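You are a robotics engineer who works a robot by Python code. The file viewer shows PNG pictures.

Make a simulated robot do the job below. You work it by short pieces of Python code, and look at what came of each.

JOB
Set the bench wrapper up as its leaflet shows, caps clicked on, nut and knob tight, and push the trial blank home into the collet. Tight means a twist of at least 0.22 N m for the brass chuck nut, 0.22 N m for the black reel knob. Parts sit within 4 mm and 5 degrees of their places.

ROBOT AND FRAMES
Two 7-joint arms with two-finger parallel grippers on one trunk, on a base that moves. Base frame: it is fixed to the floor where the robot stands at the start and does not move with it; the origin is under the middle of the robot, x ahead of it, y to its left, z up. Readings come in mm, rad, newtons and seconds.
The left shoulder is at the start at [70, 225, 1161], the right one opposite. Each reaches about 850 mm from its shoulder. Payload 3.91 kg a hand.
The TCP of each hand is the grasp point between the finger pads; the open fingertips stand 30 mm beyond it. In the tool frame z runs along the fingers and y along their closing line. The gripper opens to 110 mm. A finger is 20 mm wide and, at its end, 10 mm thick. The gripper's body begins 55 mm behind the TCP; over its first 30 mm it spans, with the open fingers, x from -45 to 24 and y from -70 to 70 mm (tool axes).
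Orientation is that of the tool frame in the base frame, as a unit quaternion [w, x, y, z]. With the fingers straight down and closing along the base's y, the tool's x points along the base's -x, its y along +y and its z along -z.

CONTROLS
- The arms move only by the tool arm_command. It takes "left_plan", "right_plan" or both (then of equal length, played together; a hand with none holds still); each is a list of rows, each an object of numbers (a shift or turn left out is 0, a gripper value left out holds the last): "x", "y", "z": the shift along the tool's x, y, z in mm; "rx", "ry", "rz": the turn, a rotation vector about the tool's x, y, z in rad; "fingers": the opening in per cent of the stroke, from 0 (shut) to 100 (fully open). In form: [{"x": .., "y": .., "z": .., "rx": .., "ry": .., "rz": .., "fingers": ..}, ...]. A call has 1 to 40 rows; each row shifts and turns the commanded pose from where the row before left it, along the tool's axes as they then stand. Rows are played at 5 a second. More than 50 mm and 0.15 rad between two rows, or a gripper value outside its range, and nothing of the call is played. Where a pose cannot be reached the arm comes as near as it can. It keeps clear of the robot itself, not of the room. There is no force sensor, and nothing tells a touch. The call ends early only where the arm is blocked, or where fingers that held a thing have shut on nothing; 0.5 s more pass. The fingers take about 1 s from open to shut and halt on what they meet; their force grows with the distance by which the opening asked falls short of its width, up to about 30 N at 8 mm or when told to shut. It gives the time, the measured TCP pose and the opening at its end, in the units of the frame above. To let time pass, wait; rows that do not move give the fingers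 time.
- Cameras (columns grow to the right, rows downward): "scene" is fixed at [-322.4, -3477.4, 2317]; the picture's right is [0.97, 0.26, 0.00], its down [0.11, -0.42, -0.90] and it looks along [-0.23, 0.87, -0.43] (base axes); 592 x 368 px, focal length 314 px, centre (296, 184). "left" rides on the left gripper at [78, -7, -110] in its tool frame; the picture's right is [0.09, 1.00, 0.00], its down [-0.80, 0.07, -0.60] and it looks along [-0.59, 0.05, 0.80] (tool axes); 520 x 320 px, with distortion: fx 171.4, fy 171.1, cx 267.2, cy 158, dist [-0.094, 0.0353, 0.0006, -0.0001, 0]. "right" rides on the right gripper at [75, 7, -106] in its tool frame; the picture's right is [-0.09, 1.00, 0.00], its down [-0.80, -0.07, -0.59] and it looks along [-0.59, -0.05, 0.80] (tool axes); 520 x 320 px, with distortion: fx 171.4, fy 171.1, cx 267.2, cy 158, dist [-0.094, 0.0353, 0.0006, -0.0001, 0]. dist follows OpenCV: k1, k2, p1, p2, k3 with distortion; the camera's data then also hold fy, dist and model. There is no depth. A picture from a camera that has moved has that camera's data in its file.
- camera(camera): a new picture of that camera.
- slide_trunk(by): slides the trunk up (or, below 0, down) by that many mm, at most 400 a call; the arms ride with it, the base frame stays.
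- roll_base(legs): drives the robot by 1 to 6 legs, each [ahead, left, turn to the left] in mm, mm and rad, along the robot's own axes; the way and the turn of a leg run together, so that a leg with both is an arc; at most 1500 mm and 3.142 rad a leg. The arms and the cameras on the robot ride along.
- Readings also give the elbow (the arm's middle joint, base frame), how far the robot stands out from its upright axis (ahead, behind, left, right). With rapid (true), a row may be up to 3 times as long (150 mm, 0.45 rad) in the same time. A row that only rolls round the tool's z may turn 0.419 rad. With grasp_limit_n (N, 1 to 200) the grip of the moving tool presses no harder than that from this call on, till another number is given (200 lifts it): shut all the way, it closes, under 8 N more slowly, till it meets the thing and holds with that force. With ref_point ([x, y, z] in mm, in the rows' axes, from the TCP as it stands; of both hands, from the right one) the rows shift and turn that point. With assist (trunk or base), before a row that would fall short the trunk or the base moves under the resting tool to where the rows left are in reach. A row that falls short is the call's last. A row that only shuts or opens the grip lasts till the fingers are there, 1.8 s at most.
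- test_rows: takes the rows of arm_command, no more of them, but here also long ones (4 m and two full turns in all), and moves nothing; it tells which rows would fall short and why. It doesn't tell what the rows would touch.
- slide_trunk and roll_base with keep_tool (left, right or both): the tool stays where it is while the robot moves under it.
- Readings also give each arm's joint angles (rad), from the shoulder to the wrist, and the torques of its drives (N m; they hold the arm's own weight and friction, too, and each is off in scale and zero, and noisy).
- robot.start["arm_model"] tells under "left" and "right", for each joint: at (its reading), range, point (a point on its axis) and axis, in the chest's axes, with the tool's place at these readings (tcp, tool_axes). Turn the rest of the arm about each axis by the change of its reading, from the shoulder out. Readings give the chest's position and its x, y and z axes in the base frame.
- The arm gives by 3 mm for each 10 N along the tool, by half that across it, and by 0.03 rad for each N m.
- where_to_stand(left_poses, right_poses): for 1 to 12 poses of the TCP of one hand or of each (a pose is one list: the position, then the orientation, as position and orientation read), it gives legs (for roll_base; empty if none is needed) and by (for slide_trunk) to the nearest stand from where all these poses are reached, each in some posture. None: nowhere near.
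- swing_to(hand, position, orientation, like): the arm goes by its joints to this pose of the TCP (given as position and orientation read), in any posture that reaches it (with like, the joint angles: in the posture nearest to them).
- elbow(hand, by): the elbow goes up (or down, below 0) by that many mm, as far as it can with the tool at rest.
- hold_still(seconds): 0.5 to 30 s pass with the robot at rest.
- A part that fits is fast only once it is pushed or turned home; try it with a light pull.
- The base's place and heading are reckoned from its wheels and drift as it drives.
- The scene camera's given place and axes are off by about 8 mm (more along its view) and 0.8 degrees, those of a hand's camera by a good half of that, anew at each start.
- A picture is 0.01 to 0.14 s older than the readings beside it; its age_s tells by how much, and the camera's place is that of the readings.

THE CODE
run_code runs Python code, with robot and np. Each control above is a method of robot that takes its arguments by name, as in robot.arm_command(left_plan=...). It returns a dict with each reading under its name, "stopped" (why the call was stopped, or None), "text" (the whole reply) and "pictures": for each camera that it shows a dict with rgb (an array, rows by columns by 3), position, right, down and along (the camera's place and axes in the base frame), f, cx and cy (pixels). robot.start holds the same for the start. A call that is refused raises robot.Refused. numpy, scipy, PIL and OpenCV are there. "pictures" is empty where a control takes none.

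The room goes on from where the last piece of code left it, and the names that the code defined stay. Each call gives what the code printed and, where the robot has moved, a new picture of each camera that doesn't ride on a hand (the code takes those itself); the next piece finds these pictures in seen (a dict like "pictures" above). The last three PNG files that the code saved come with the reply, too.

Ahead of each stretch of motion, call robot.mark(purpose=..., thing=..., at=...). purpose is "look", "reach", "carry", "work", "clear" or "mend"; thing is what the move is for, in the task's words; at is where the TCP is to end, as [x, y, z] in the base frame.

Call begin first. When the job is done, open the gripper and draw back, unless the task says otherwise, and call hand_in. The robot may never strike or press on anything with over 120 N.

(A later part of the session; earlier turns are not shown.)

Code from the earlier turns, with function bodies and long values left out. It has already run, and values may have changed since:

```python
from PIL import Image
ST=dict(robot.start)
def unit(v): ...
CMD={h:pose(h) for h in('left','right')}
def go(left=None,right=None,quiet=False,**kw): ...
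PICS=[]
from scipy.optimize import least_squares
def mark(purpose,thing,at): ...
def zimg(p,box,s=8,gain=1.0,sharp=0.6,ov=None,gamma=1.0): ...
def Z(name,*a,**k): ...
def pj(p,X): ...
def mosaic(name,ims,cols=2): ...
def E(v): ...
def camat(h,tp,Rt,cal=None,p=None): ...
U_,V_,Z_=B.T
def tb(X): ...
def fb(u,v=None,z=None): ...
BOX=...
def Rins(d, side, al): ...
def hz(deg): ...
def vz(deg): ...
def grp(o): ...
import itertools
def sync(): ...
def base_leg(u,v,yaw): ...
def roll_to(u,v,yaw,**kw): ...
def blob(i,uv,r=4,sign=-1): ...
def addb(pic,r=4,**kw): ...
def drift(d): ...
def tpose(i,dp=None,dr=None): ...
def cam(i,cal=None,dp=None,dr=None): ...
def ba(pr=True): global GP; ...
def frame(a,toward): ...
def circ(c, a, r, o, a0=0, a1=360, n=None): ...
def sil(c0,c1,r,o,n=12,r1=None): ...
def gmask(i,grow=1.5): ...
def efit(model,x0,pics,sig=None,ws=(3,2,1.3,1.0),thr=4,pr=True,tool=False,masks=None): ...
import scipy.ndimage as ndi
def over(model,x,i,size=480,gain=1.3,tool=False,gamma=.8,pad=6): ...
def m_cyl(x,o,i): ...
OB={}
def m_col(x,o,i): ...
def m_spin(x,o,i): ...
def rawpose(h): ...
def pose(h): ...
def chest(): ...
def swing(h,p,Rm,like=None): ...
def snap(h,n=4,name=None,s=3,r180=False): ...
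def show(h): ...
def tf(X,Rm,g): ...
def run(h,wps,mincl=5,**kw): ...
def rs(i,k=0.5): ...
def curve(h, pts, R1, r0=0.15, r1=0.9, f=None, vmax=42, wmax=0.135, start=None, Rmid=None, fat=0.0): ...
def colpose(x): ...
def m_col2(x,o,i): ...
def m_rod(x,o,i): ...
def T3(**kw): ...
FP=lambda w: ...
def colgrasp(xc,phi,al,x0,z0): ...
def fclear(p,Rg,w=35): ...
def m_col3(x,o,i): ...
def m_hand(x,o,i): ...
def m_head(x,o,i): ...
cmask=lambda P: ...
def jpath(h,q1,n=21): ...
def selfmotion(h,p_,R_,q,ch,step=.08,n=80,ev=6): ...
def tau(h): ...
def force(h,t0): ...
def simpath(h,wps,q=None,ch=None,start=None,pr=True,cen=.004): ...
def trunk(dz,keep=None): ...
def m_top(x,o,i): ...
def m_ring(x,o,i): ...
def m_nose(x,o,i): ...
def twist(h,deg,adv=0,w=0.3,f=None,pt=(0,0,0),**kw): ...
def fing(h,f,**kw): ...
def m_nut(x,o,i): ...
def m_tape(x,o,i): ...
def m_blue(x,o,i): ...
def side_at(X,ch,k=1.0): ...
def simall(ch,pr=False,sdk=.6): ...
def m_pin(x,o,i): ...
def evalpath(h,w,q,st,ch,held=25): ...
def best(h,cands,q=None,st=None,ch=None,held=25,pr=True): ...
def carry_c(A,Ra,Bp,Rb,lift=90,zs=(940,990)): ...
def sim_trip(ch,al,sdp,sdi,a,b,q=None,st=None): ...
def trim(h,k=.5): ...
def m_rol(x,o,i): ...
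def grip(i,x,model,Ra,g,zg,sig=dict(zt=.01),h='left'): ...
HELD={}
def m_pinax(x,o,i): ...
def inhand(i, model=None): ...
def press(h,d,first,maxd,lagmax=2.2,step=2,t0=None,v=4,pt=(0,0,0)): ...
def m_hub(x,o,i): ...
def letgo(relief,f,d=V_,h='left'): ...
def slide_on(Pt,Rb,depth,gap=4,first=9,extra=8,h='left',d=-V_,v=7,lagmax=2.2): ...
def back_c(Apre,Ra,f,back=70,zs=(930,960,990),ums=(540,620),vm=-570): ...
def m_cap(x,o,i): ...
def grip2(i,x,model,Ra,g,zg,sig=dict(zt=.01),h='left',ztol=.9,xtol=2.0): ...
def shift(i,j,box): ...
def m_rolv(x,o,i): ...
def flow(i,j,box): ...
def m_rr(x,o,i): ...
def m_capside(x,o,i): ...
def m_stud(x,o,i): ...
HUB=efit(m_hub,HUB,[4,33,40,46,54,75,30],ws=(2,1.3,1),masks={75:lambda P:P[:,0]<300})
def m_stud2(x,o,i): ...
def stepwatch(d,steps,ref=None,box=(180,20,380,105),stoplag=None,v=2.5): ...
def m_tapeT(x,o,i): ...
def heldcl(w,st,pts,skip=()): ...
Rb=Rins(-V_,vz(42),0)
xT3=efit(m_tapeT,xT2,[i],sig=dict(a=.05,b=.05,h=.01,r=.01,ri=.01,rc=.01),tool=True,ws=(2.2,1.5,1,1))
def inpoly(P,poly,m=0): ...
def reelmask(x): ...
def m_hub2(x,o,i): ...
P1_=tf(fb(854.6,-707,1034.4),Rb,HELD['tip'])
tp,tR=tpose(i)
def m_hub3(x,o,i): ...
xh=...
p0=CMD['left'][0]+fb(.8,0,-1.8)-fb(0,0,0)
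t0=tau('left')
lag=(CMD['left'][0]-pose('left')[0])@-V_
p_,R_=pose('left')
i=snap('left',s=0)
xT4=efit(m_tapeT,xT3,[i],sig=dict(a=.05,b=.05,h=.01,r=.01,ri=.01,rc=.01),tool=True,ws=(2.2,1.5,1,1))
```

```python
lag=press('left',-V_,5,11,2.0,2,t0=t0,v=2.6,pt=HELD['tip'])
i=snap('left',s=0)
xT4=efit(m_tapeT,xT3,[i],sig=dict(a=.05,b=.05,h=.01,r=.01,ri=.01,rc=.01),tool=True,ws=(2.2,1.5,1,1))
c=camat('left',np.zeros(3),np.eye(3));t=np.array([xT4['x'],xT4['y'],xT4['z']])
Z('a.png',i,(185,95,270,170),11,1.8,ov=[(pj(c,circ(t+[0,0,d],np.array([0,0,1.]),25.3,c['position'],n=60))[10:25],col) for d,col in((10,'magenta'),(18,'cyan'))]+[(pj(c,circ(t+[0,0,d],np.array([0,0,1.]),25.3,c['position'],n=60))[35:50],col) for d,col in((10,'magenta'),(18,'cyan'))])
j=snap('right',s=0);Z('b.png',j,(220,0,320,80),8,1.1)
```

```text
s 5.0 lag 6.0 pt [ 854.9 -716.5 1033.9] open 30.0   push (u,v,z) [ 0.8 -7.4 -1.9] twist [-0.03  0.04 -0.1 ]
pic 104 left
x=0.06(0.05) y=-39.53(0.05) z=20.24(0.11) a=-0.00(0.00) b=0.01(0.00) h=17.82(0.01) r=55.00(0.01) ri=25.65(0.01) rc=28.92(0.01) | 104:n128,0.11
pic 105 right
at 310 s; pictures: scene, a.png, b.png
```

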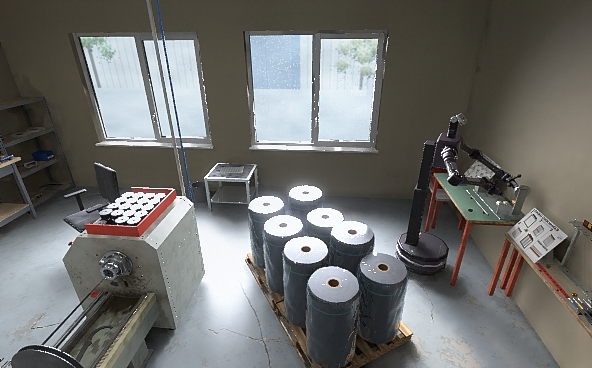

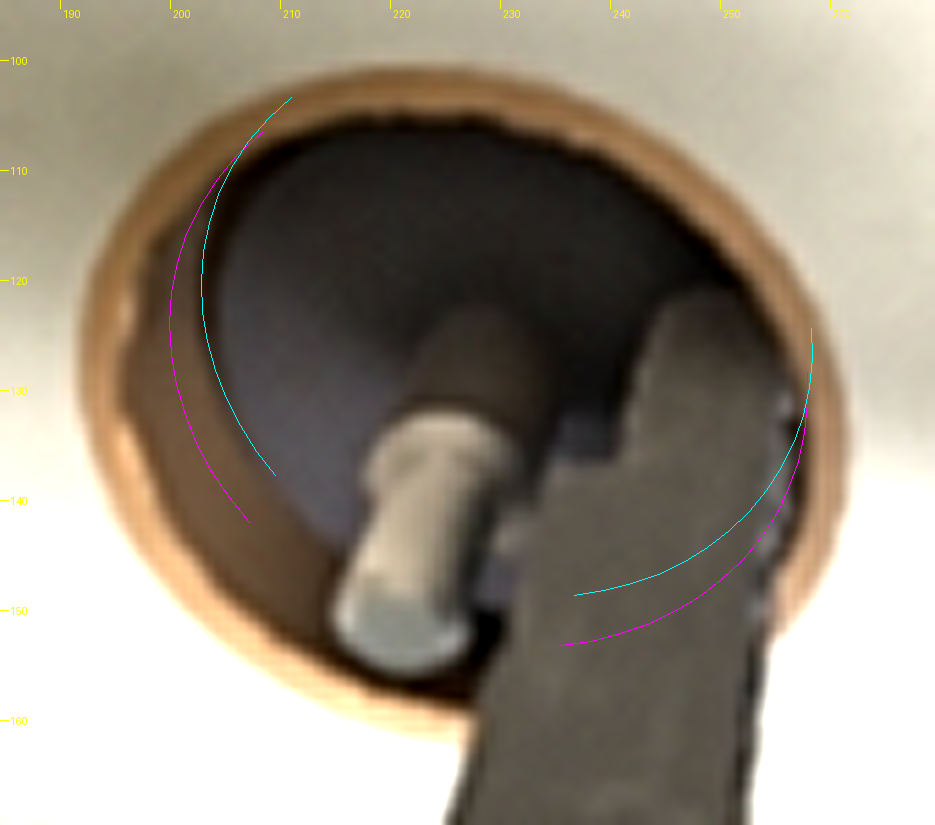

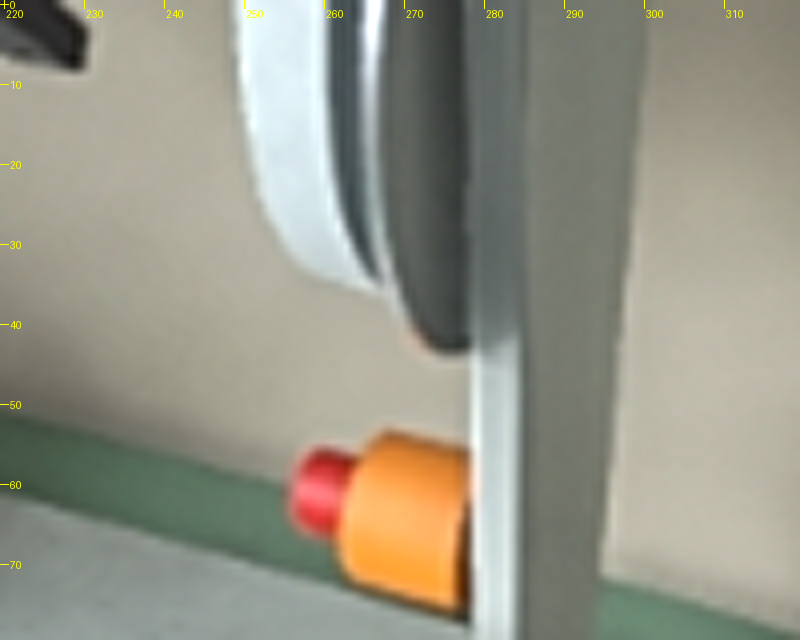

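```python
def m_hub4(x,o,i):
    c=lambda v:fb(x['u'],v+x['dv'],x['z'])
    return [circ(c(xh['vd']),V_,xh['R'],o,n=120),circ(c(x['v1']),V_,x['r1'],o,-100,100,16),circ(c(x['v2']),V_,x['r2'],o,100,260,12)]
def reelmask2(x):
    c=camat('left',np.zeros(3),np.eye(3));o=c['position'];n=unit([x['a'],x['b'],1]);t=np.array([x['x'],x['y'],x['z']]);b=t+n*x['h']
    f=lambda p,r:pj(c,circ(p,n,r,o))
    return lambda P:(inpoly(P,f(t,55),-1.5)|inpoly(P,f(b,55),-1.5))&~(inpoly(P,f(t,25.6),1.5))
for k in(102,103,104):
    x4=efit(m_hub4,dict(u=854.4,z=1033.9,dv=0,v1=xh['v1'],r1=6.2,v2=xh['v2'],r2=4.2),[k],sig=dict(dv=2,v1=.3,v2=.3,r1=.3,r2=.3),masks={k:reelmask2(xT4)},ws=(2.2,1.5,1,1))
    tp,tR=tpose(k);print(k,'hub face centre rel. tip (tool)',tR.T@(fb(x4['u'],xh['vh']+x4['dv'],x4['z'])-tp)-HELD['tip'],tb(tp+tR@HELD['tip']))
Z('a.png',104,(190,95,265,165),13,3,gamma=.7,ov=[(pj(cam(104),k),'magenta') for k in m_hub4(x4,cam(104)['position'],104)])
Z('b.png',103,(190,95,265,165),13,3,gamma=.7)
```

```text
u=854.54(0.06) z=1033.72(0.07) dv=0.91(0.30) v1=-692.52(0.25) r1=6.23(0.12) v2=-675.70(0.34) r2=4.18(0.17) | 102:n65,0.11
102 hub face centre rel. tip (tool) [-0.61  -1.947  4.99 ] [ 853.704 -708.87  1035.566]
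u=854.58(0.06) z=1033.52(0.07) dv=0.89(0.29) v1=-692.67(0.28) r1=6.24(0.12) v2=-675.73(0.36) r2=4.14(0.18) | 103:n63,0.11
103 hub face centre rel. tip (tool) [-0.012  0.292 -2.248] [ 854.779 -716.134 1033.311]
u=854.62(0.06) z=1033.49(0.07) dv=0.82(0.27) v1=-692.53(0.25) r1=6.28(0.12) v2=-675.70(0.34) r2=4.19(0.17) | 104:n64,0.11
104 hub face centre rel. tip (tool) [ 0.005  0.321 -2.194] [ 854.831 -716.14  1033.251]
at 310 s; pictures: a.png, b.png
```

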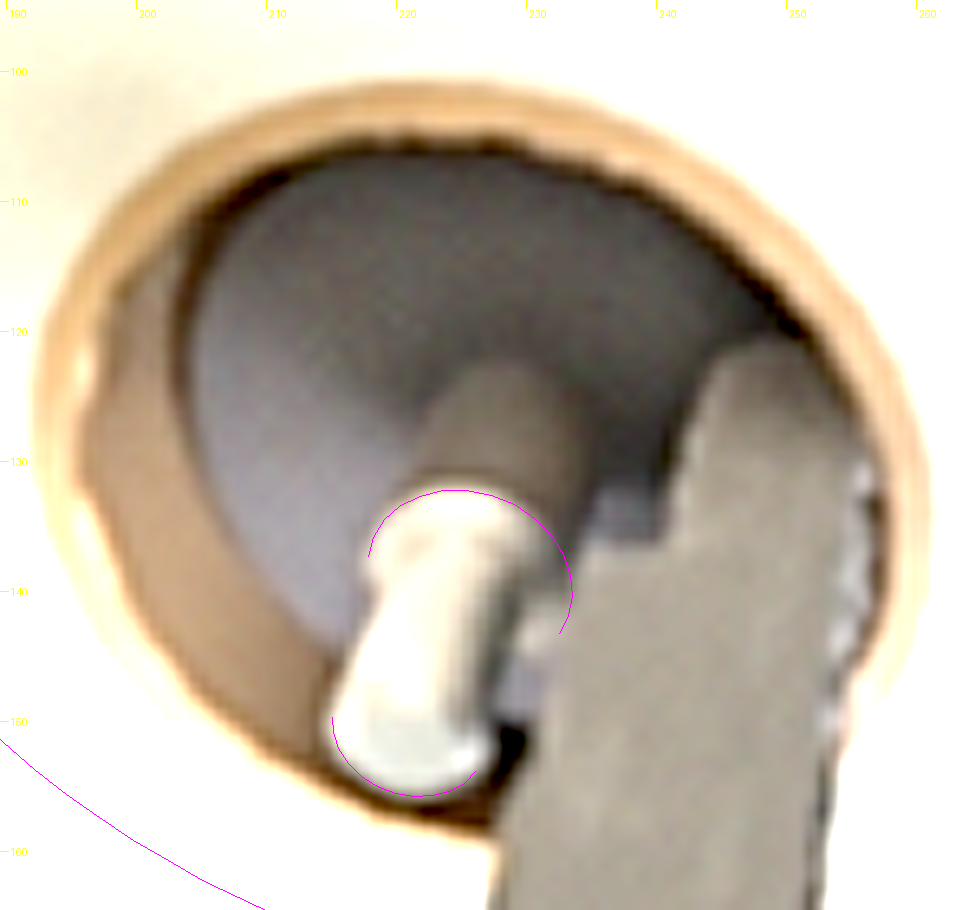

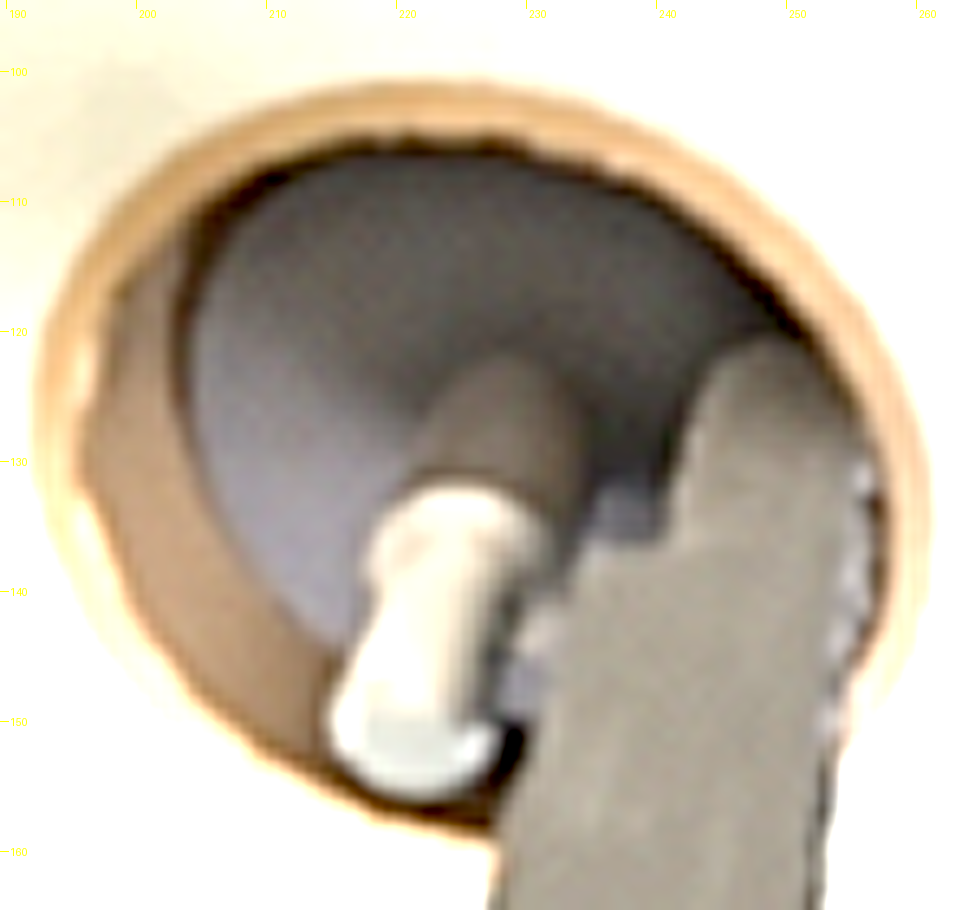

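```python
p0,R0=CMD['left'];sh=R0@np.array([-1.3,.3,0])
go(left=[dict(p=p0+V_*6.3+sh*.5),dict(p=p0+V_*6.3+sh),dict(p=p0+V_*2.5+sh,v=2)],quiet=True)
F=force('left',t0);p_,R_=pose('left');print('lag',(CMD['left'][0]-p_)@-V_,tb(p_+R_@HELD['tip']),ST['left_opening'])
k=snap('left',s=0)
x4=efit(m_hub4,dict(u=854.4,z=1033.9,dv=0,v1=xh['v1'],r1=6.2,v2=xh['v2'],r2=4.2),[k],sig=dict(dv=2,v1=.3,v2=.3,r1=.3,r2=.3),masks={k:reelmask2(xT4)},ws=(2.2,1.5,1,1))
tp,tR=tpose(k);print(k,'hub face centre rel. tip (tool)',tR.T@(fb(x4['u'],xh['vh']+x4['dv'],x4['z'])-tp)-HELD['tip'],tb(tp+tR@HELD['tip']))
Z('b.png',k,(190,95,265,165),13,3,gamma=.7)
```

```text
push (u,v,z) [-2.8 -5.2 -3. ] twist [-0.07 -0.    0.14]
lag 3.5792424926185493 [ 854.758 -716.44  1033.947] 30.0
pic 106 left
u=854.27(0.06) z=1033.76(0.07) dv=0.61(0.30) v1=-692.79(0.34) r1=6.24(0.12) v2=-675.58(0.29) r2=4.10(0.16) | 106:n63,0.11
106 hub face centre rel. tip (tool) [-0.01   0.225 -2.048] [ 854.446 -716.211 1033.605]
at 311 s; pictures: scene, b.png
```

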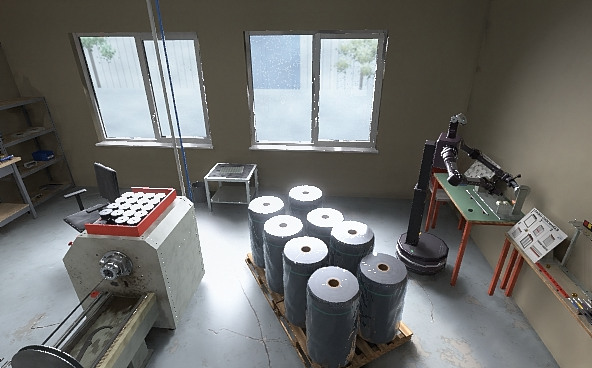

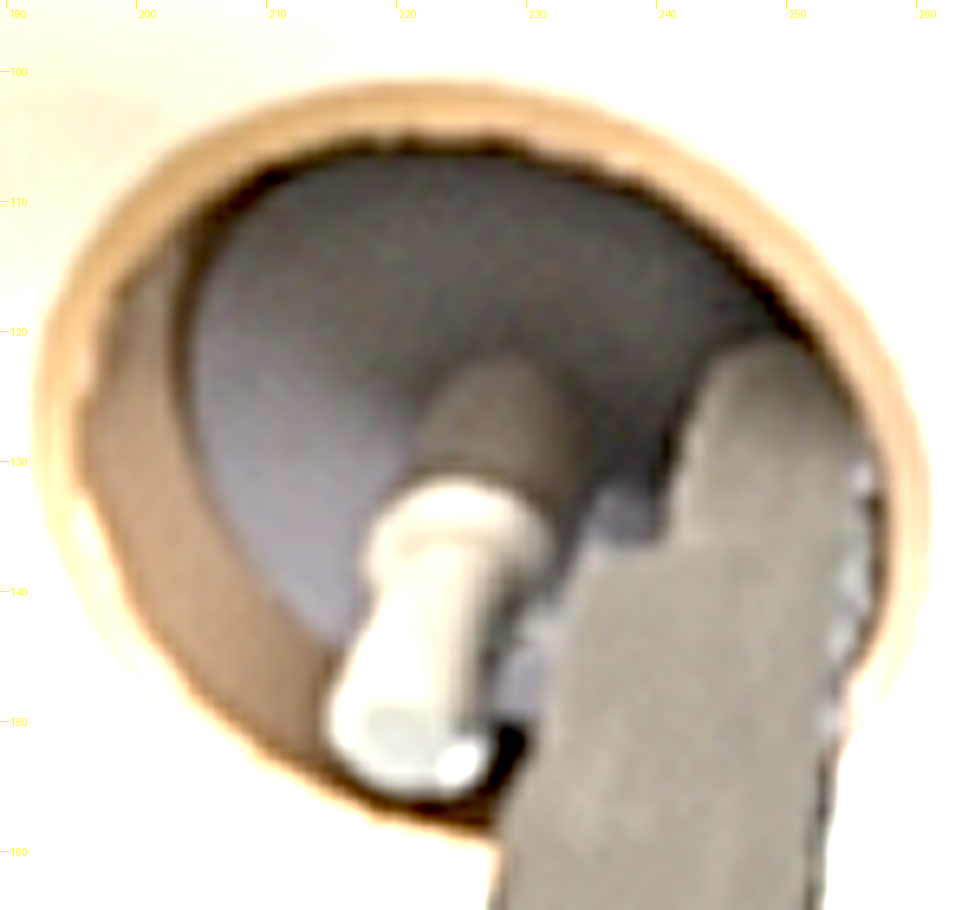

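```python
j=snap('right',8,s=0)
def m_side(x,o,i):
    c=lambda v:fb(x['u'],v,x['z'])
    return [circ(c(x['va']),V_,55,o,-75,75,60),circ(c(x['vb']),V_,55,o,-70,70,60),circ(c(x['vd']),V_,x['R'],o,-50,50,50),circ(c(x['ve']),V_,x['R'],o,-110,110,80)]+sil(c(x['va']-1),c(x['vb']+3),55,o,8)
xs=efit(m_side,dict(u=855,z=1034,va=-698,vb=-716,vd=-731,ve=-735,R=65.8),[j],sig=dict(u=1,R=.3),ws=(2,1.3,1,1))
Z('b.png',j,(235,0,300,60),14,1.1,ov=[(pj(cam(j),k_),'magenta') for k_ in m_side(xs,cam(j)['position'],j)])
Z('a.png',j,(235,0,300,60),14,1.1)
```

```text
pic 107 right
u=854.81(1.00) z=1033.00(0.76) va=-696.28(0.67) vb=-714.26(0.59) vd=-729.05(0.55) ve=-730.74(0.62) R=64.34(0.31) | 107:n94,0.09
at 311 s; pictures: b.png, a.png
```

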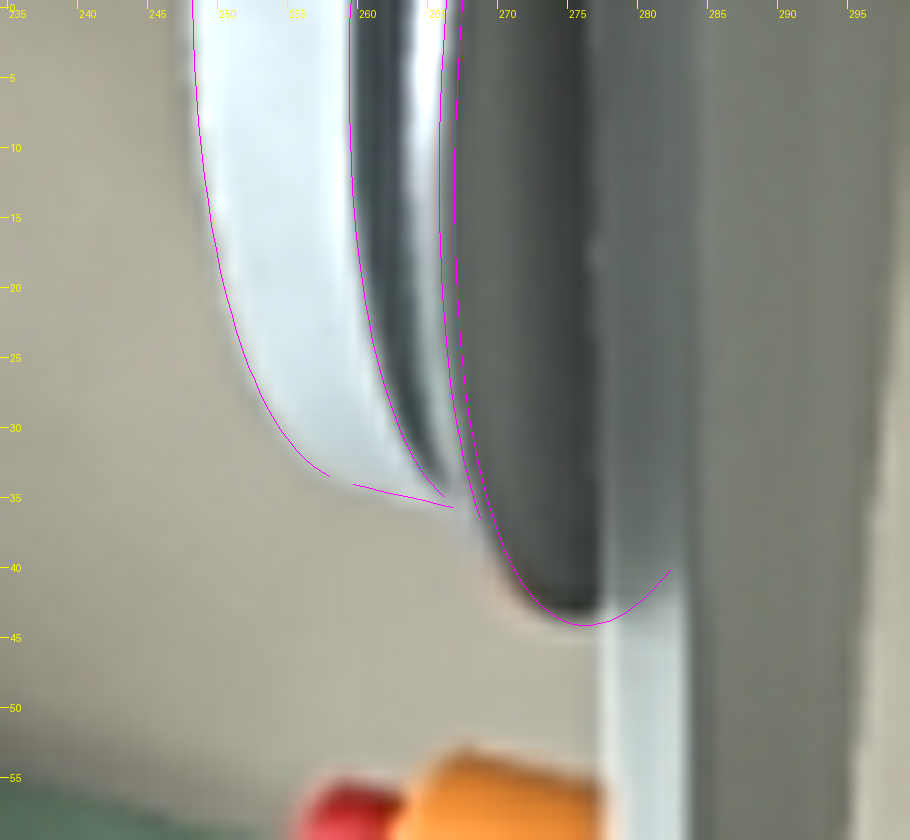

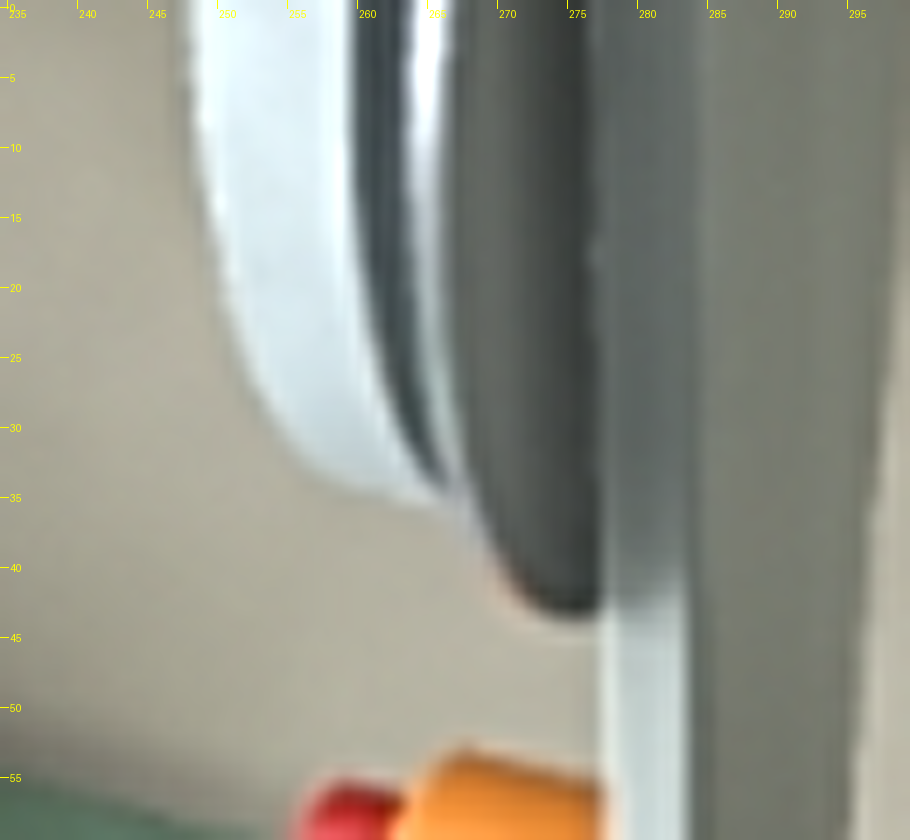

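```python
k=snap('left',12,s=0)
c=camat('left',np.zeros(3),np.eye(3));t=np.array([xT4['x'],xT4['y'],xT4['z']+18])
def polar(i,rs_=np.arange(19,33,.1),an=np.arange(120,380,1.)):
    a=np.radians(an);P=t+np.stack([rs_[:,None]*np.cos(a),rs_[:,None]*np.sin(a),0*rs_[:,None]*a],-1);uv=pj(c,P.reshape(-1,3)).reshape(len(rs_),len(a),2)
    return np.stack([ndi.map_coordinates(PICS[i]['rgb'][...,ch_].astype(float),[uv[...,1],uv[...,0]],order=3) for ch_ in range(3)],-1)
ims=[]
from PIL import ImageDraw
for i_ in(99,100,102,k):
    im=Image.fromarray((np.clip(polar(i_)/255*2.2,0,1)**.75*255).astype(np.uint8)).resize((1040,280));d=ImageDraw.Draw(im)
    for r_ in(24,25,26,27):
        for xx in range(0,1040,120): d.line([(xx,(r_-19)*20+1),(xx+12,(r_-19)*20+1)],fill='yellow')
        d.text((14,(r_-19)*20-4),str(r_),fill='yellow')
    for a_ in range(120,380,30): d.text(((a_-120)*4,0),str(a_),fill='cyan')
    ims.append(im)
mosaic('a.png',ims,1)
for i_ in (99,100,102,k):
    p=polar(i_)
    print(i_)
    for a_ in(205,220,235,250,265,280):
        pr=p[:,a_-123:a_-117].mean(1);print('  ',a_,'R',pr[30:100:5,0].round().astype(int),'B',pr[30:100:5,2].round().astype(int))
```

```text
pic 108 left
99
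   205 R [88 88 88 89 90 91 90 86 78 67 57 51 50 51] B [85 85 85 86 86 85 82 75 64 49 36 26 22 21]
   220 R [88 88 89 89 90 89 87 81 71 60 52 47 46 47] B [86 86 86 86 86 84 80 71 57 43 31 23 19 18]
   235 R [87 87 87 88 89 90 87 81 71 60 52 49 50 51] B [85 85 85 85 85 84 80 70 56 42 30 24 22 22]
   250 R [85 86 86 86 87 88 85 78 68 59 53 52 53 54] B [83 84 84 84 83 82 77 66 52 38 29 25 23 23]
   265 R [71 69 67 65 62 58 53 48 46 47 50 52 53 53] B [68 66 64 61 57 51 43 35 28 24 23 23 23 23]
   280 R [33 31 30 29 27 27 29 37 47 54 56 57 58 59] B [29 27 25 23 21 17 16 19 24 27 27 26 25 26]
100
   205 R [160 162 164 166 169 170 167 156 137 112  87  68  58  55] B [141 143 145 148 150 150 146 135 115  88  61  40  28  24]
   220 R [158 159 160 161 162 161 156 144 127 106  89  79  75  76] B [140 141 141 142 142 141 134 121 101  78  58  45  39  37]
   235 R [147 147 148 149 149 149 146 136 122 108  98  94  95  97] B [136 135 134 134 133 131 124 111  93  74  60  53  51  51]
   250 R [146 147 148 150 152 153 150 141 127 113 104 102 103 104] B [137 137 137 138 138 137 130 115  96  76  63  57  55  55]
   265 R [142 141 141 142 143 142 138 128 113 100  94  94  95  96] B [134 134 133 133 133 130 122 107  86  68  57  53  52  52]
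   280 R [133 132 132 132 132 133 131 119 103  93  91  92  92  87] B [125 124 124 123 123 121 115  99  76  61  54  53  52  48]
102
   205 R [82 81 79 76 74 73 73 74 74 73 73 74 74 74] B [67 68 67 66 66 66 67 68 68 68 68 68 69 69]
   220 R [81 76 71 66 61 56 52 50 50 50 50 49 47 46] B [68 64 60 55 50 45 40 37 36 35 33 30 28 25]
   235 R [44 46 48 50 49 45 42 41 44 48 52 55 56 56] B [43 44 46 47 44 39 33 29 28 30 31 31 31 31]
   250 R [42 42 42 41 40 39 39 42 49 55 59 61 61 61] B [41 41 40 39 36 32 30 29 31 34 35 35 34 34]
   265 R [41 40 39 37 34 33 35 41 48 53 56 57 57 57] B [40 39 37 34 29 25 24 27 30 33 33 32 32 31]
   280 R [33 32 32 31 30 30 32 37 44 48 48 48 48 47] B [30 30 29 27 25 22 22 24 28 29 29 28 26 24]
108
   205 R [102 103 105 108 110 111 112 112 112 111 108 104  99  93] B [79 80 82 83 85 87 89 89 89 89 88 86 82 78]
   220 R [50 49 49 49 50 50 51 50 48 47 45 43 43 43] B [45 46 47 47 47 47 46 44 41 37 32 28 25 24]
   235 R [48 48 49 49 49 50 49 49 49 50 52 54 55 56] B [49 49 48 48 47 46 45 42 38 36 34 33 33 33]
   250 R [45 45 46 46 46 45 44 44 47 51 55 58 59 60] B [44 45 45 44 42 40 36 32 30 31 33 34 34 34]
   265 R [38 38 38 38 36 32 31 34 42 49 52 53 53 53] B [36 36 35 33 29 22 18 19 23 28 30 30 29 29]
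   280 R [31 31 30 27 22 19 21 27 34 38 39 39 38 38] B [27 26 25 20 13  8  7 12 18 22 22 22 20 18]
at 311 s; pictures: a.png
```

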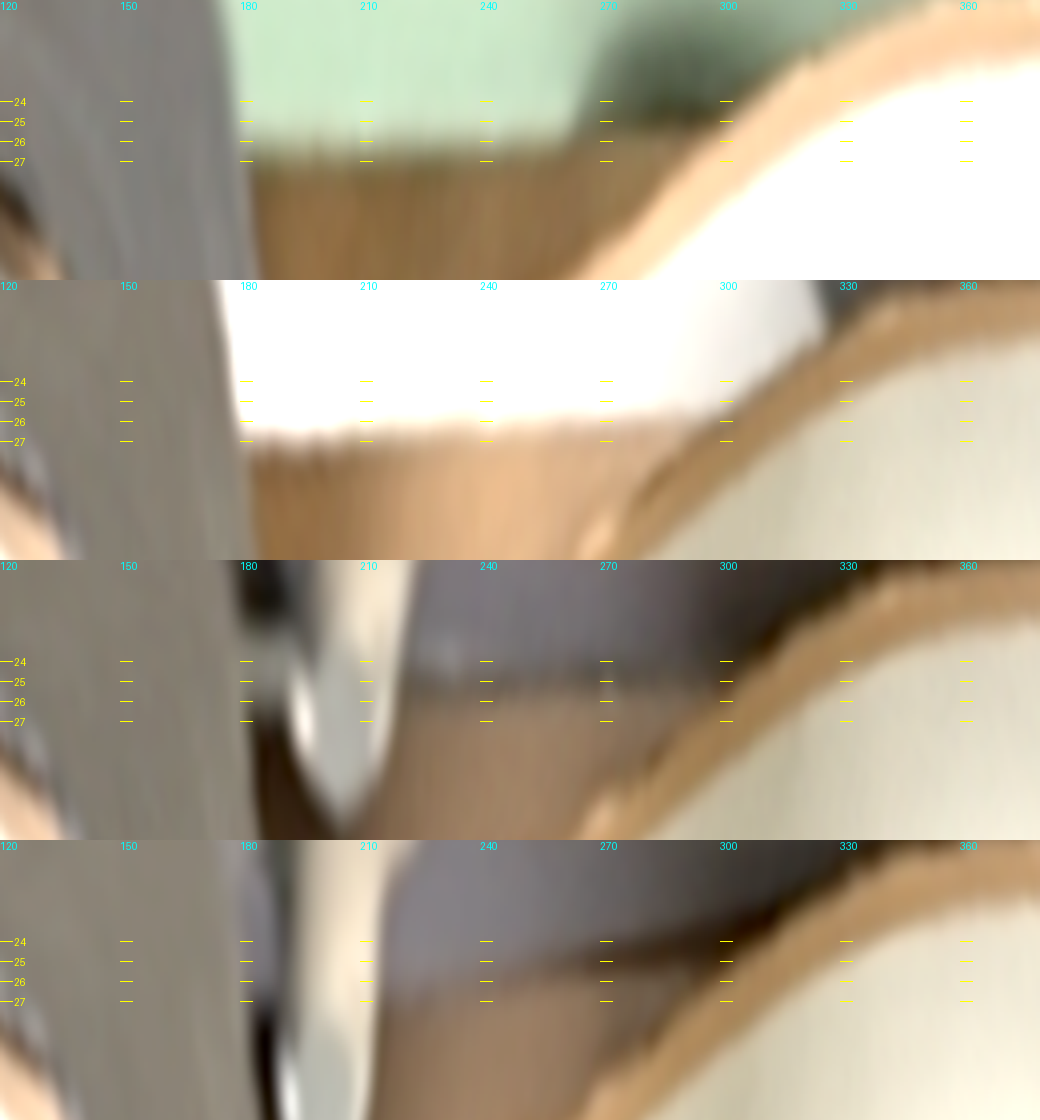

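```python
def ont(uv,n,d,h='left'):
    c=camat(h,np.zeros(3),np.eye(3));f=lambda X:np.r_[pj(c,X[None])[0]-uv,X@n-d]
    return least_squares(f,np.array([0,-20,20.])).x
for uv in [(244,121.5),(251,121.5),(242,130),(240.5,136.3),(233,137),(231,150),(227,162),(223,177),(256,135),(254,160),(252,180)]:
    print(uv,ont(np.array(uv),np.array([1.,0,0]),10).round(1))
o=c['position'];ez=np.array([0,0,1.])
ov=[(pj(c,circ(np.array([0,-39.0,38.25-d]),ez,6,o,-90,90)),col) for d,col in((0,'cyan'),(4,'yellow'),(8,'magenta'))]
Z('a.png',108,(205,105,265,185),13,3,gamma=.7,ov=ov)
Z('b.png',108,(260,100,345,200),10,2,gamma=.7)
```

```text
(244, 121.5) [ 10.  -26.3  27.7]
(251, 121.5) [ 10.  -20.6  28.8]
(242, 130) [ 10.  -26.   12.3]
(240.5, 136.3) [ 10.  -25.8   2.5]
(233, 137) [ 10.  -30.9   0.8]
(231, 150) [ 10.  -29.4 -15.5]
(227, 162) [ 10.  -29.5 -27.7]
(223, 177) [ 10.  -29.2 -40.2]
(256, 135) [ 10.  -15.1   6.2]
(254, 160) [ 10.  -14.5 -24. ]
(252, 180) [ 10.  -14.4 -40.8]
at 311 s; pictures: a.png, b.png
```

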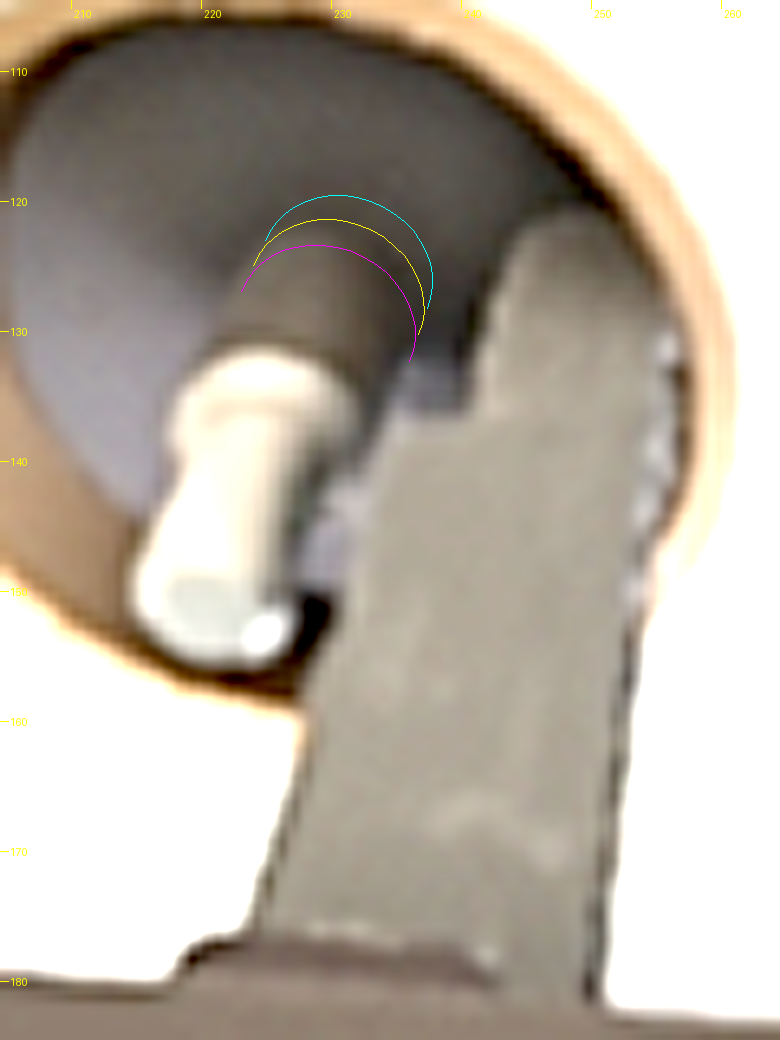

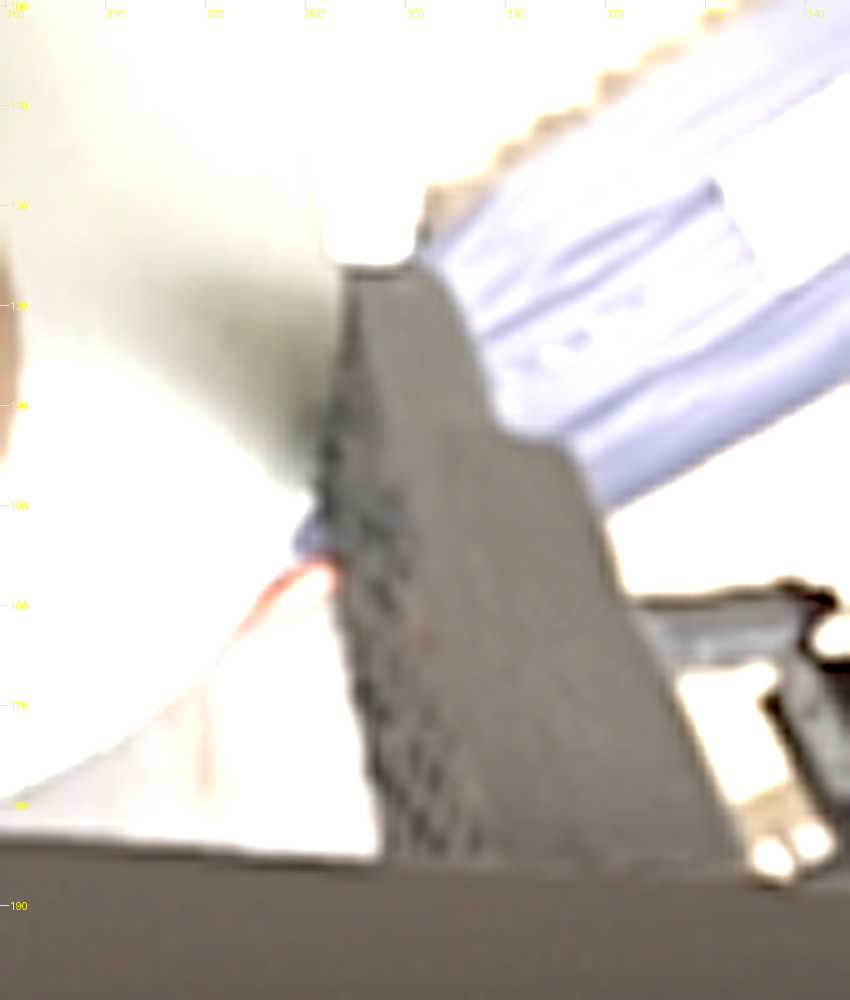

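```python
mark('work','tape reel',CMD['left'][0]+V_*10)
go(left=[dict(p=CMD['left'][0]+V_*3-sh),dict(f=35.5)],quiet=True)
i=snap('left',s=0);print(ST['left_opening'])
xT5=efit(m_tapeT,xT4,[i],sig=dict(a=.1,b=.1,h=.01,r=.01,ri=.01,rc=.01),tool=True,ws=(4,3,2.2,1.5,1,1))
over(m_tapeT,xT5,i,800,tool=True,gain=1.4,pad=20).save('a.png')
j=snap('right',4,s=0);Z('b.png',j,(235,0,300,60),10,1.1)
```

```text
pic 109 left
35.8
x=-0.36(0.05) y=-41.68(0.05) z=23.41(0.11) a=0.12(0.00) b=0.09(0.00) h=17.82(0.01) r=55.00(0.01) ri=25.65(0.01) rc=28.92(0.01) | 109:n132,0.10
pic 110 right
at 312 s; pictures: scene, a.png, b.png
```

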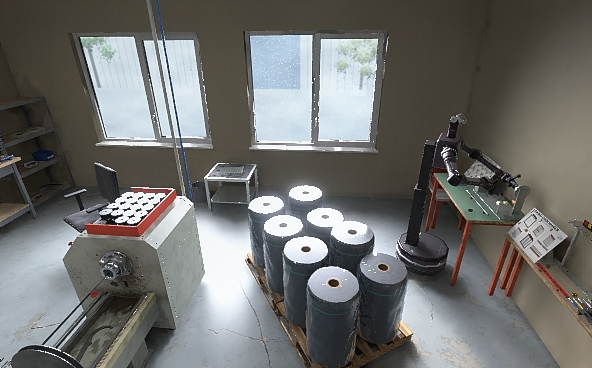

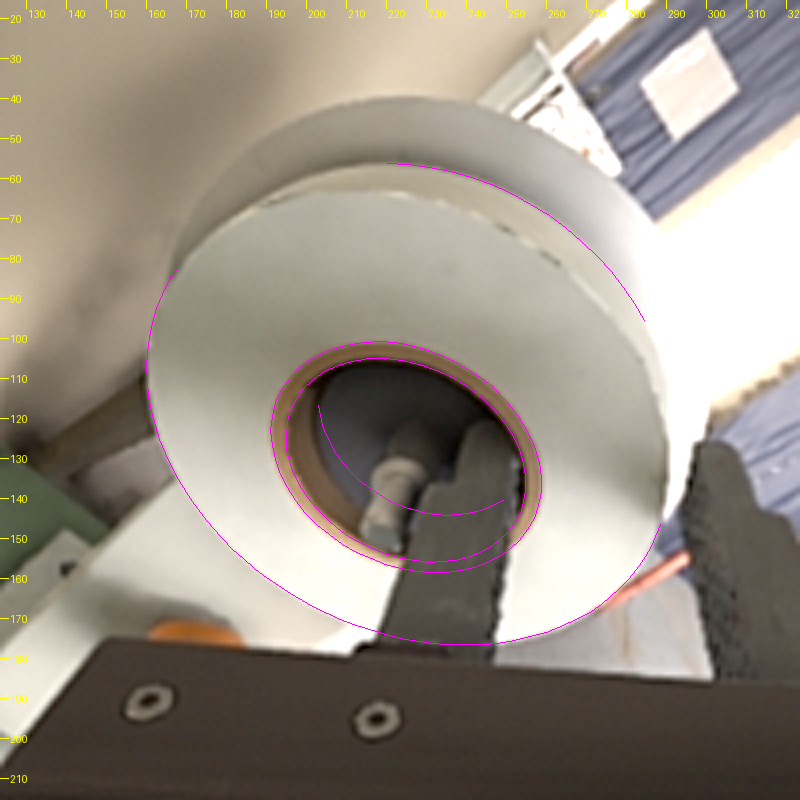

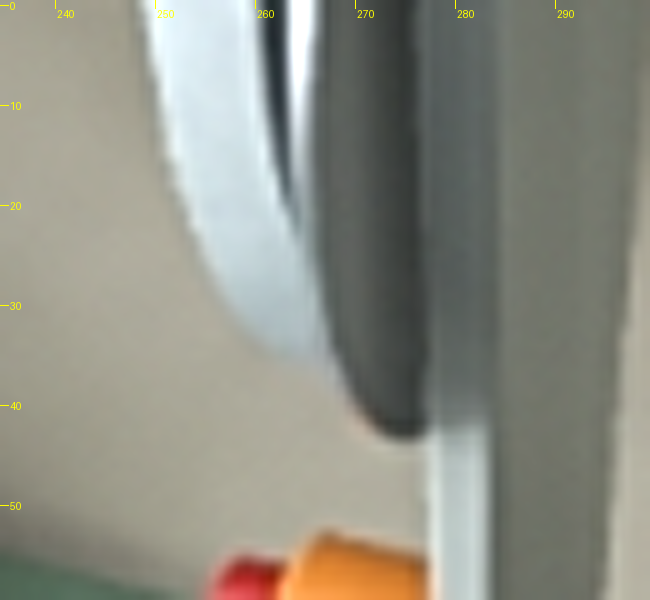

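```python
trim('left',.7)
p0,R0=CMD['left'];T=lambda x,y,z:p0+R0@np.array([x,y,z],float)
mark('work','tape reel',T(6,16,1.5))
go(left=[dict(p=T(0,-.4,-4)),dict(p=T(0,-.4,-14),v=5),dict(p=T(1,3,-18)),dict(p=T(5,14,-18),v=6),dict(p=T(6,16,-15))],quiet=True)
t0=tau('left');i=snap('left',1,s=0)
lag=press('left',R0[:,2],15,22,2.5,2,t0=t0,v=3,pt=(0,0,30))
i2=snap('left',s=0);j=snap('right',4,s=0)
mosaic('a.png',[zimg(i,(130,20,320,200),4,1.3),zimg(i2,(130,20,320,200),4,1.3)]);Z('b.png',j,(235,0,300,60),10,1.1)
```

```text
pic 111 left
s 15.0 lag -0.2 pt [ 821.9 -708.3 1079.4] open 36.0   push (u,v,z) [-1.  -0.5 -0.1] twist [-0.05 -0.03  0.18]
s 17.0 lag 1.3 pt [ 822.  -708.9 1079.3] open 36.1   push (u,v,z) [ 0.9 -3.  -0.6] twist [ 0.01 -0.02 -0.06]
s 19.0 lag 3.9 pt [ 821.6 -708.3 1078.9] open 36.0   push (u,v,z) [ 2.2 -5.2 -0.7] twist [-0.01 -0.03 -0.15]
pic 112 left
pic 113 right
at 316 s; pictures: scene, a.png, b.png
```

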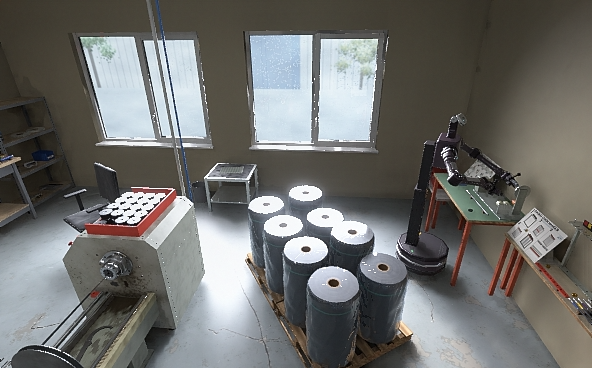

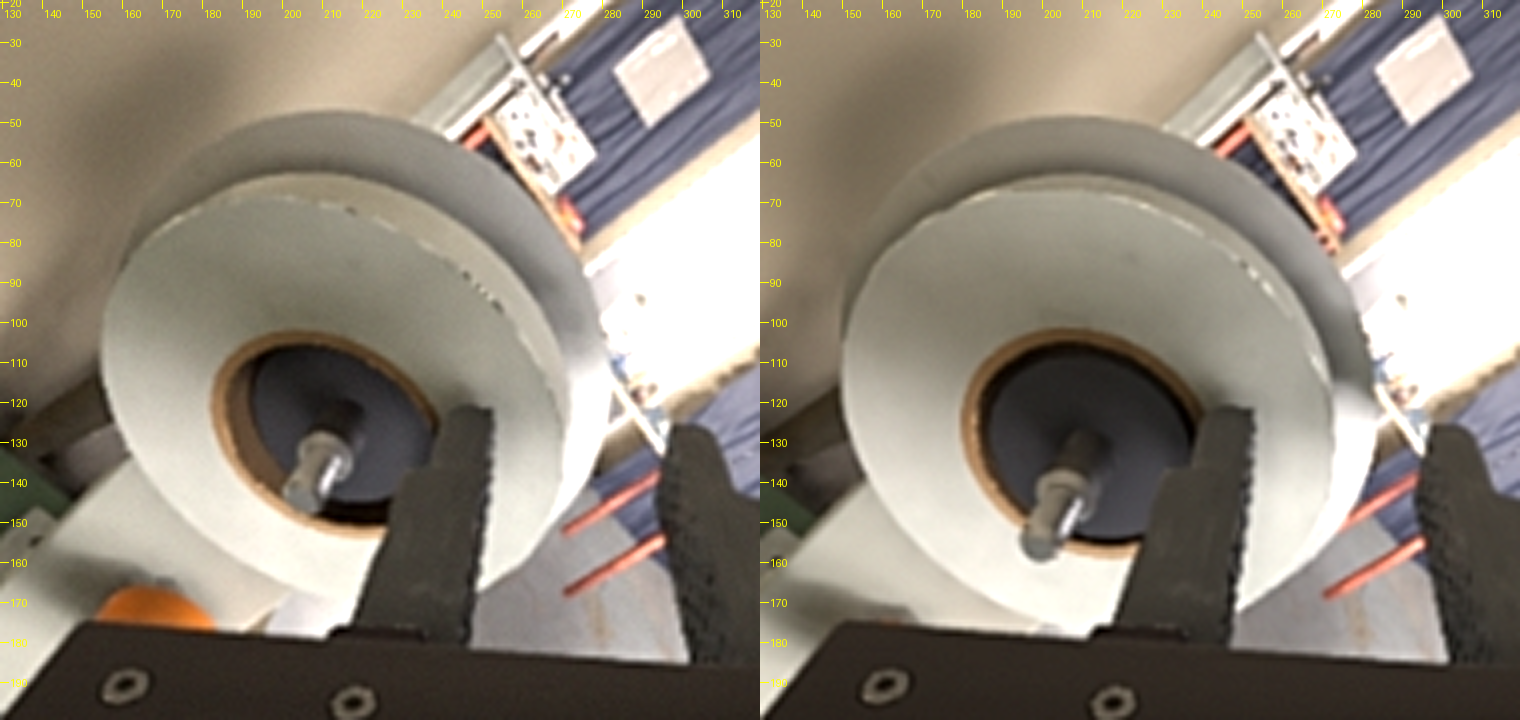

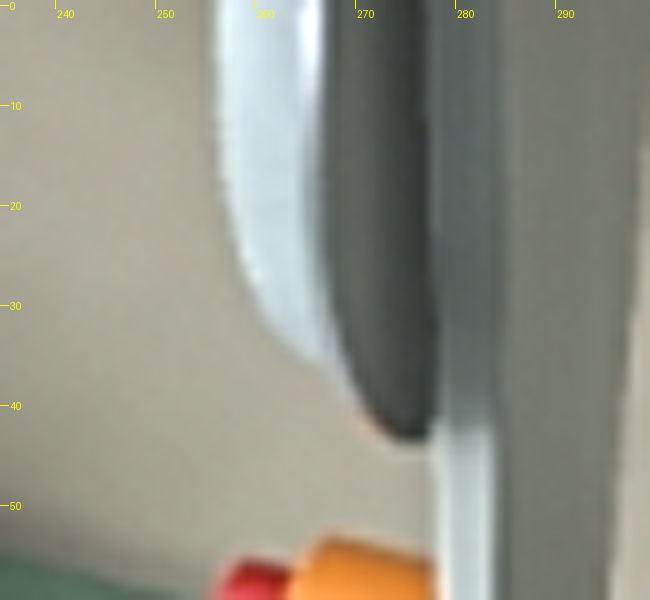

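```python
print(OB['blue'])
BOX['reel']=((798,-731,977),(911,-707,1090))
AL=-30;gb=np.array([-4.,0,30]);xb=dict(OB['blue'])
p0,R0=CMD['left'];res={}
for ph in(-60,-30,0,30,60,90):
    Ra=Rins(-Z_,hz(ph),AL);Ap=tf(fb(xb['u'],xb['v'],819+50),Ra,gb);c={}
    for um,vm,zm,(r0,r1) in itertools.product((600,680),(-420,-300),(1040,1090),((.15,.7),(.2,.95))):
        c[um,vm,zm,r0]=curve('left',[p0+V_*110,fb(um,vm,zm),Ap+Z_*90,Ap],Ra,r0,r1,f=48,fat=.3)
    print(ph,end=' ');res[ph]=best('left',c)
for th in(-90,-60,-30,0,30):
    Rb=Rins(-V_,vz(th),AL);Bp=tf(fb(854.5,-650,1034),Rb,gb)
    print('ins',th,end=' ');best('left',{0:curve('left',[p0+V_*110,Bp],Rb)+[dict(p=Bp-V_*52)]})
```

```text
{'u': np.float64(609.175093683616), 'v': np.float64(-92.54101660625221), 'zt': np.float64(833.0960728412135), 'zd': np.float64(813.3163104000436), 'R': np.float64(65.13225789143735), 'r': np.float64(16.44203764564666), 'ri': np.float64(5.857389216326958)}
-60 best (600, -300, 1040, 0.2) mg 0.46 err 0 cl 46 n 19 dq 0.14 [ 0.35  1.76 -1.72  1.58  0.23  0.47 -2.13]
-30 best (600, -420, 1090, 0.2) mg 0.26 err 0 cl 52 n 20 dq 0.16 [ 0.29  1.79 -1.75  1.75  0.41  0.1  -1.69]
0 best (600, -300, 1040, 0.2) mg 0.19 err 0 cl 40 n 21 dq 0.15 [ 0.23  1.79 -1.68  1.91  0.38 -0.31 -1.28]
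30 best (600, -300, 1040, 0.2) mg 0.09 err 0 cl 36 n 23 dq 0.15 [ 0.18  1.75 -1.48  1.99  0.06 -0.66 -0.7 ]
60 best (600, -420, 1040, 0.2) mg 0.03 err 0 cl 40 n 25 dq 0.29 [ 0.27  1.63 -1.27  1.95 -0.65 -0.78  0.11]
90 best (600, -420, 1040, 0.2) mg 0.01 err 0 cl 39 n 28 dq 0.42 [ 0.38  1.45 -1.15  1.76 -1.2  -0.66  0.76]
ins -90 best 0 mg 0.55 err 0 cl 41 n 22 dq 0.12 [ 1.03  0.49 -1.01  0.85 -0.89  0.37  0.55]
ins -60 best 0 mg 0.92 err 0 cl 37 n 18 dq 0.12 [ 0.81  0.62 -0.95  1.23 -0.54  0.12  0.23]
ins -30 best 0 mg 1.01 err 0 cl 38 n 14 dq 0.11 [ 0.65  0.64 -0.95  1.34 -0.15  0.08 -0.25]
ins 0 best 0 mg 0.96 err 0 cl 43 n 11 dq 0.09 [ 0.56  0.56 -0.98  1.23  0.17  0.29 -0.75]
ins 30 best 0 mg 0.81 err 0 cl 23 n 9 dq 0.11 [ 0.57  0.4  -1.    0.93  0.38  0.68 -1.14]
at 316 s; pictures: none, as the robot has not moved
```

```python
Ra=Rins(-Z_,hz(-55),AL);Ap=tf(fb(xb['u'],xb['v'],818.6+45),Ra,gb);c={}
for um,vm,zm,(r0,r1) in itertools.product((600,660),(-420,-300),(1040,1080),((.15,.7),(.2,.95))):
    c[um,vm,zm,r0]=curve('left',[p0+V_*120,fb(um,vm,zm),Ap+Z_*90,Ap],Ra,r0,r1,f=48,fat=.3)
w,e=best('left',c);assert e['cl']>8 and e['err']<5
mark('reach','blue flange',Ap-Z_*45)
run('left',w)
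i=snap('left');xb1=efit(m_blue,xb,[i],sig=dict(zt=1,zd=1,R=.3,r=.3,ri=.5),ws=(4,3,2,1.3,1))
over(m_blue,xb1,i,800).save('a.png')
j=snap('right',4,s=0);Z('b.png',j,(235,0,300,60),10,1.1)
```

```text
best (600, -300, 1040, 0.2) mg 0.45 err 0 cl 45 n 20 dq 0.13 [ 0.34  1.75 -1.73  1.6   0.29  0.41 -2.04]
sim left clear (55, 'head') margin 0.45 err 0.0 [ 0.32  1.75 -1.72  1.59  0.29  0.41 -2.04] elb [ 446.  -40. 1397.]
left at [605.  -84.4 891.2] err [ 2.5 -1.4 -0.4] rot err [-7.  3. -5.] open 48.1 
   q [ 0.337  1.738 -1.737  1.574  0.297  0.435 -2.035] tau [ 2.45 15.15  1.59  0.02  0.82  0.14 -0.08] elbow [ 443.  -35. 1393.]
pic 114 left
u=609.60(0.07) v=-93.55(0.07) zt=833.03(0.89) zd=814.20(0.83) R=65.25(0.27) r=16.84(0.10) ri=5.80(0.09) | 114:n93,0.12
pic 115 right
at 321 s; pictures: scene, l.png, a.png, b.png
```

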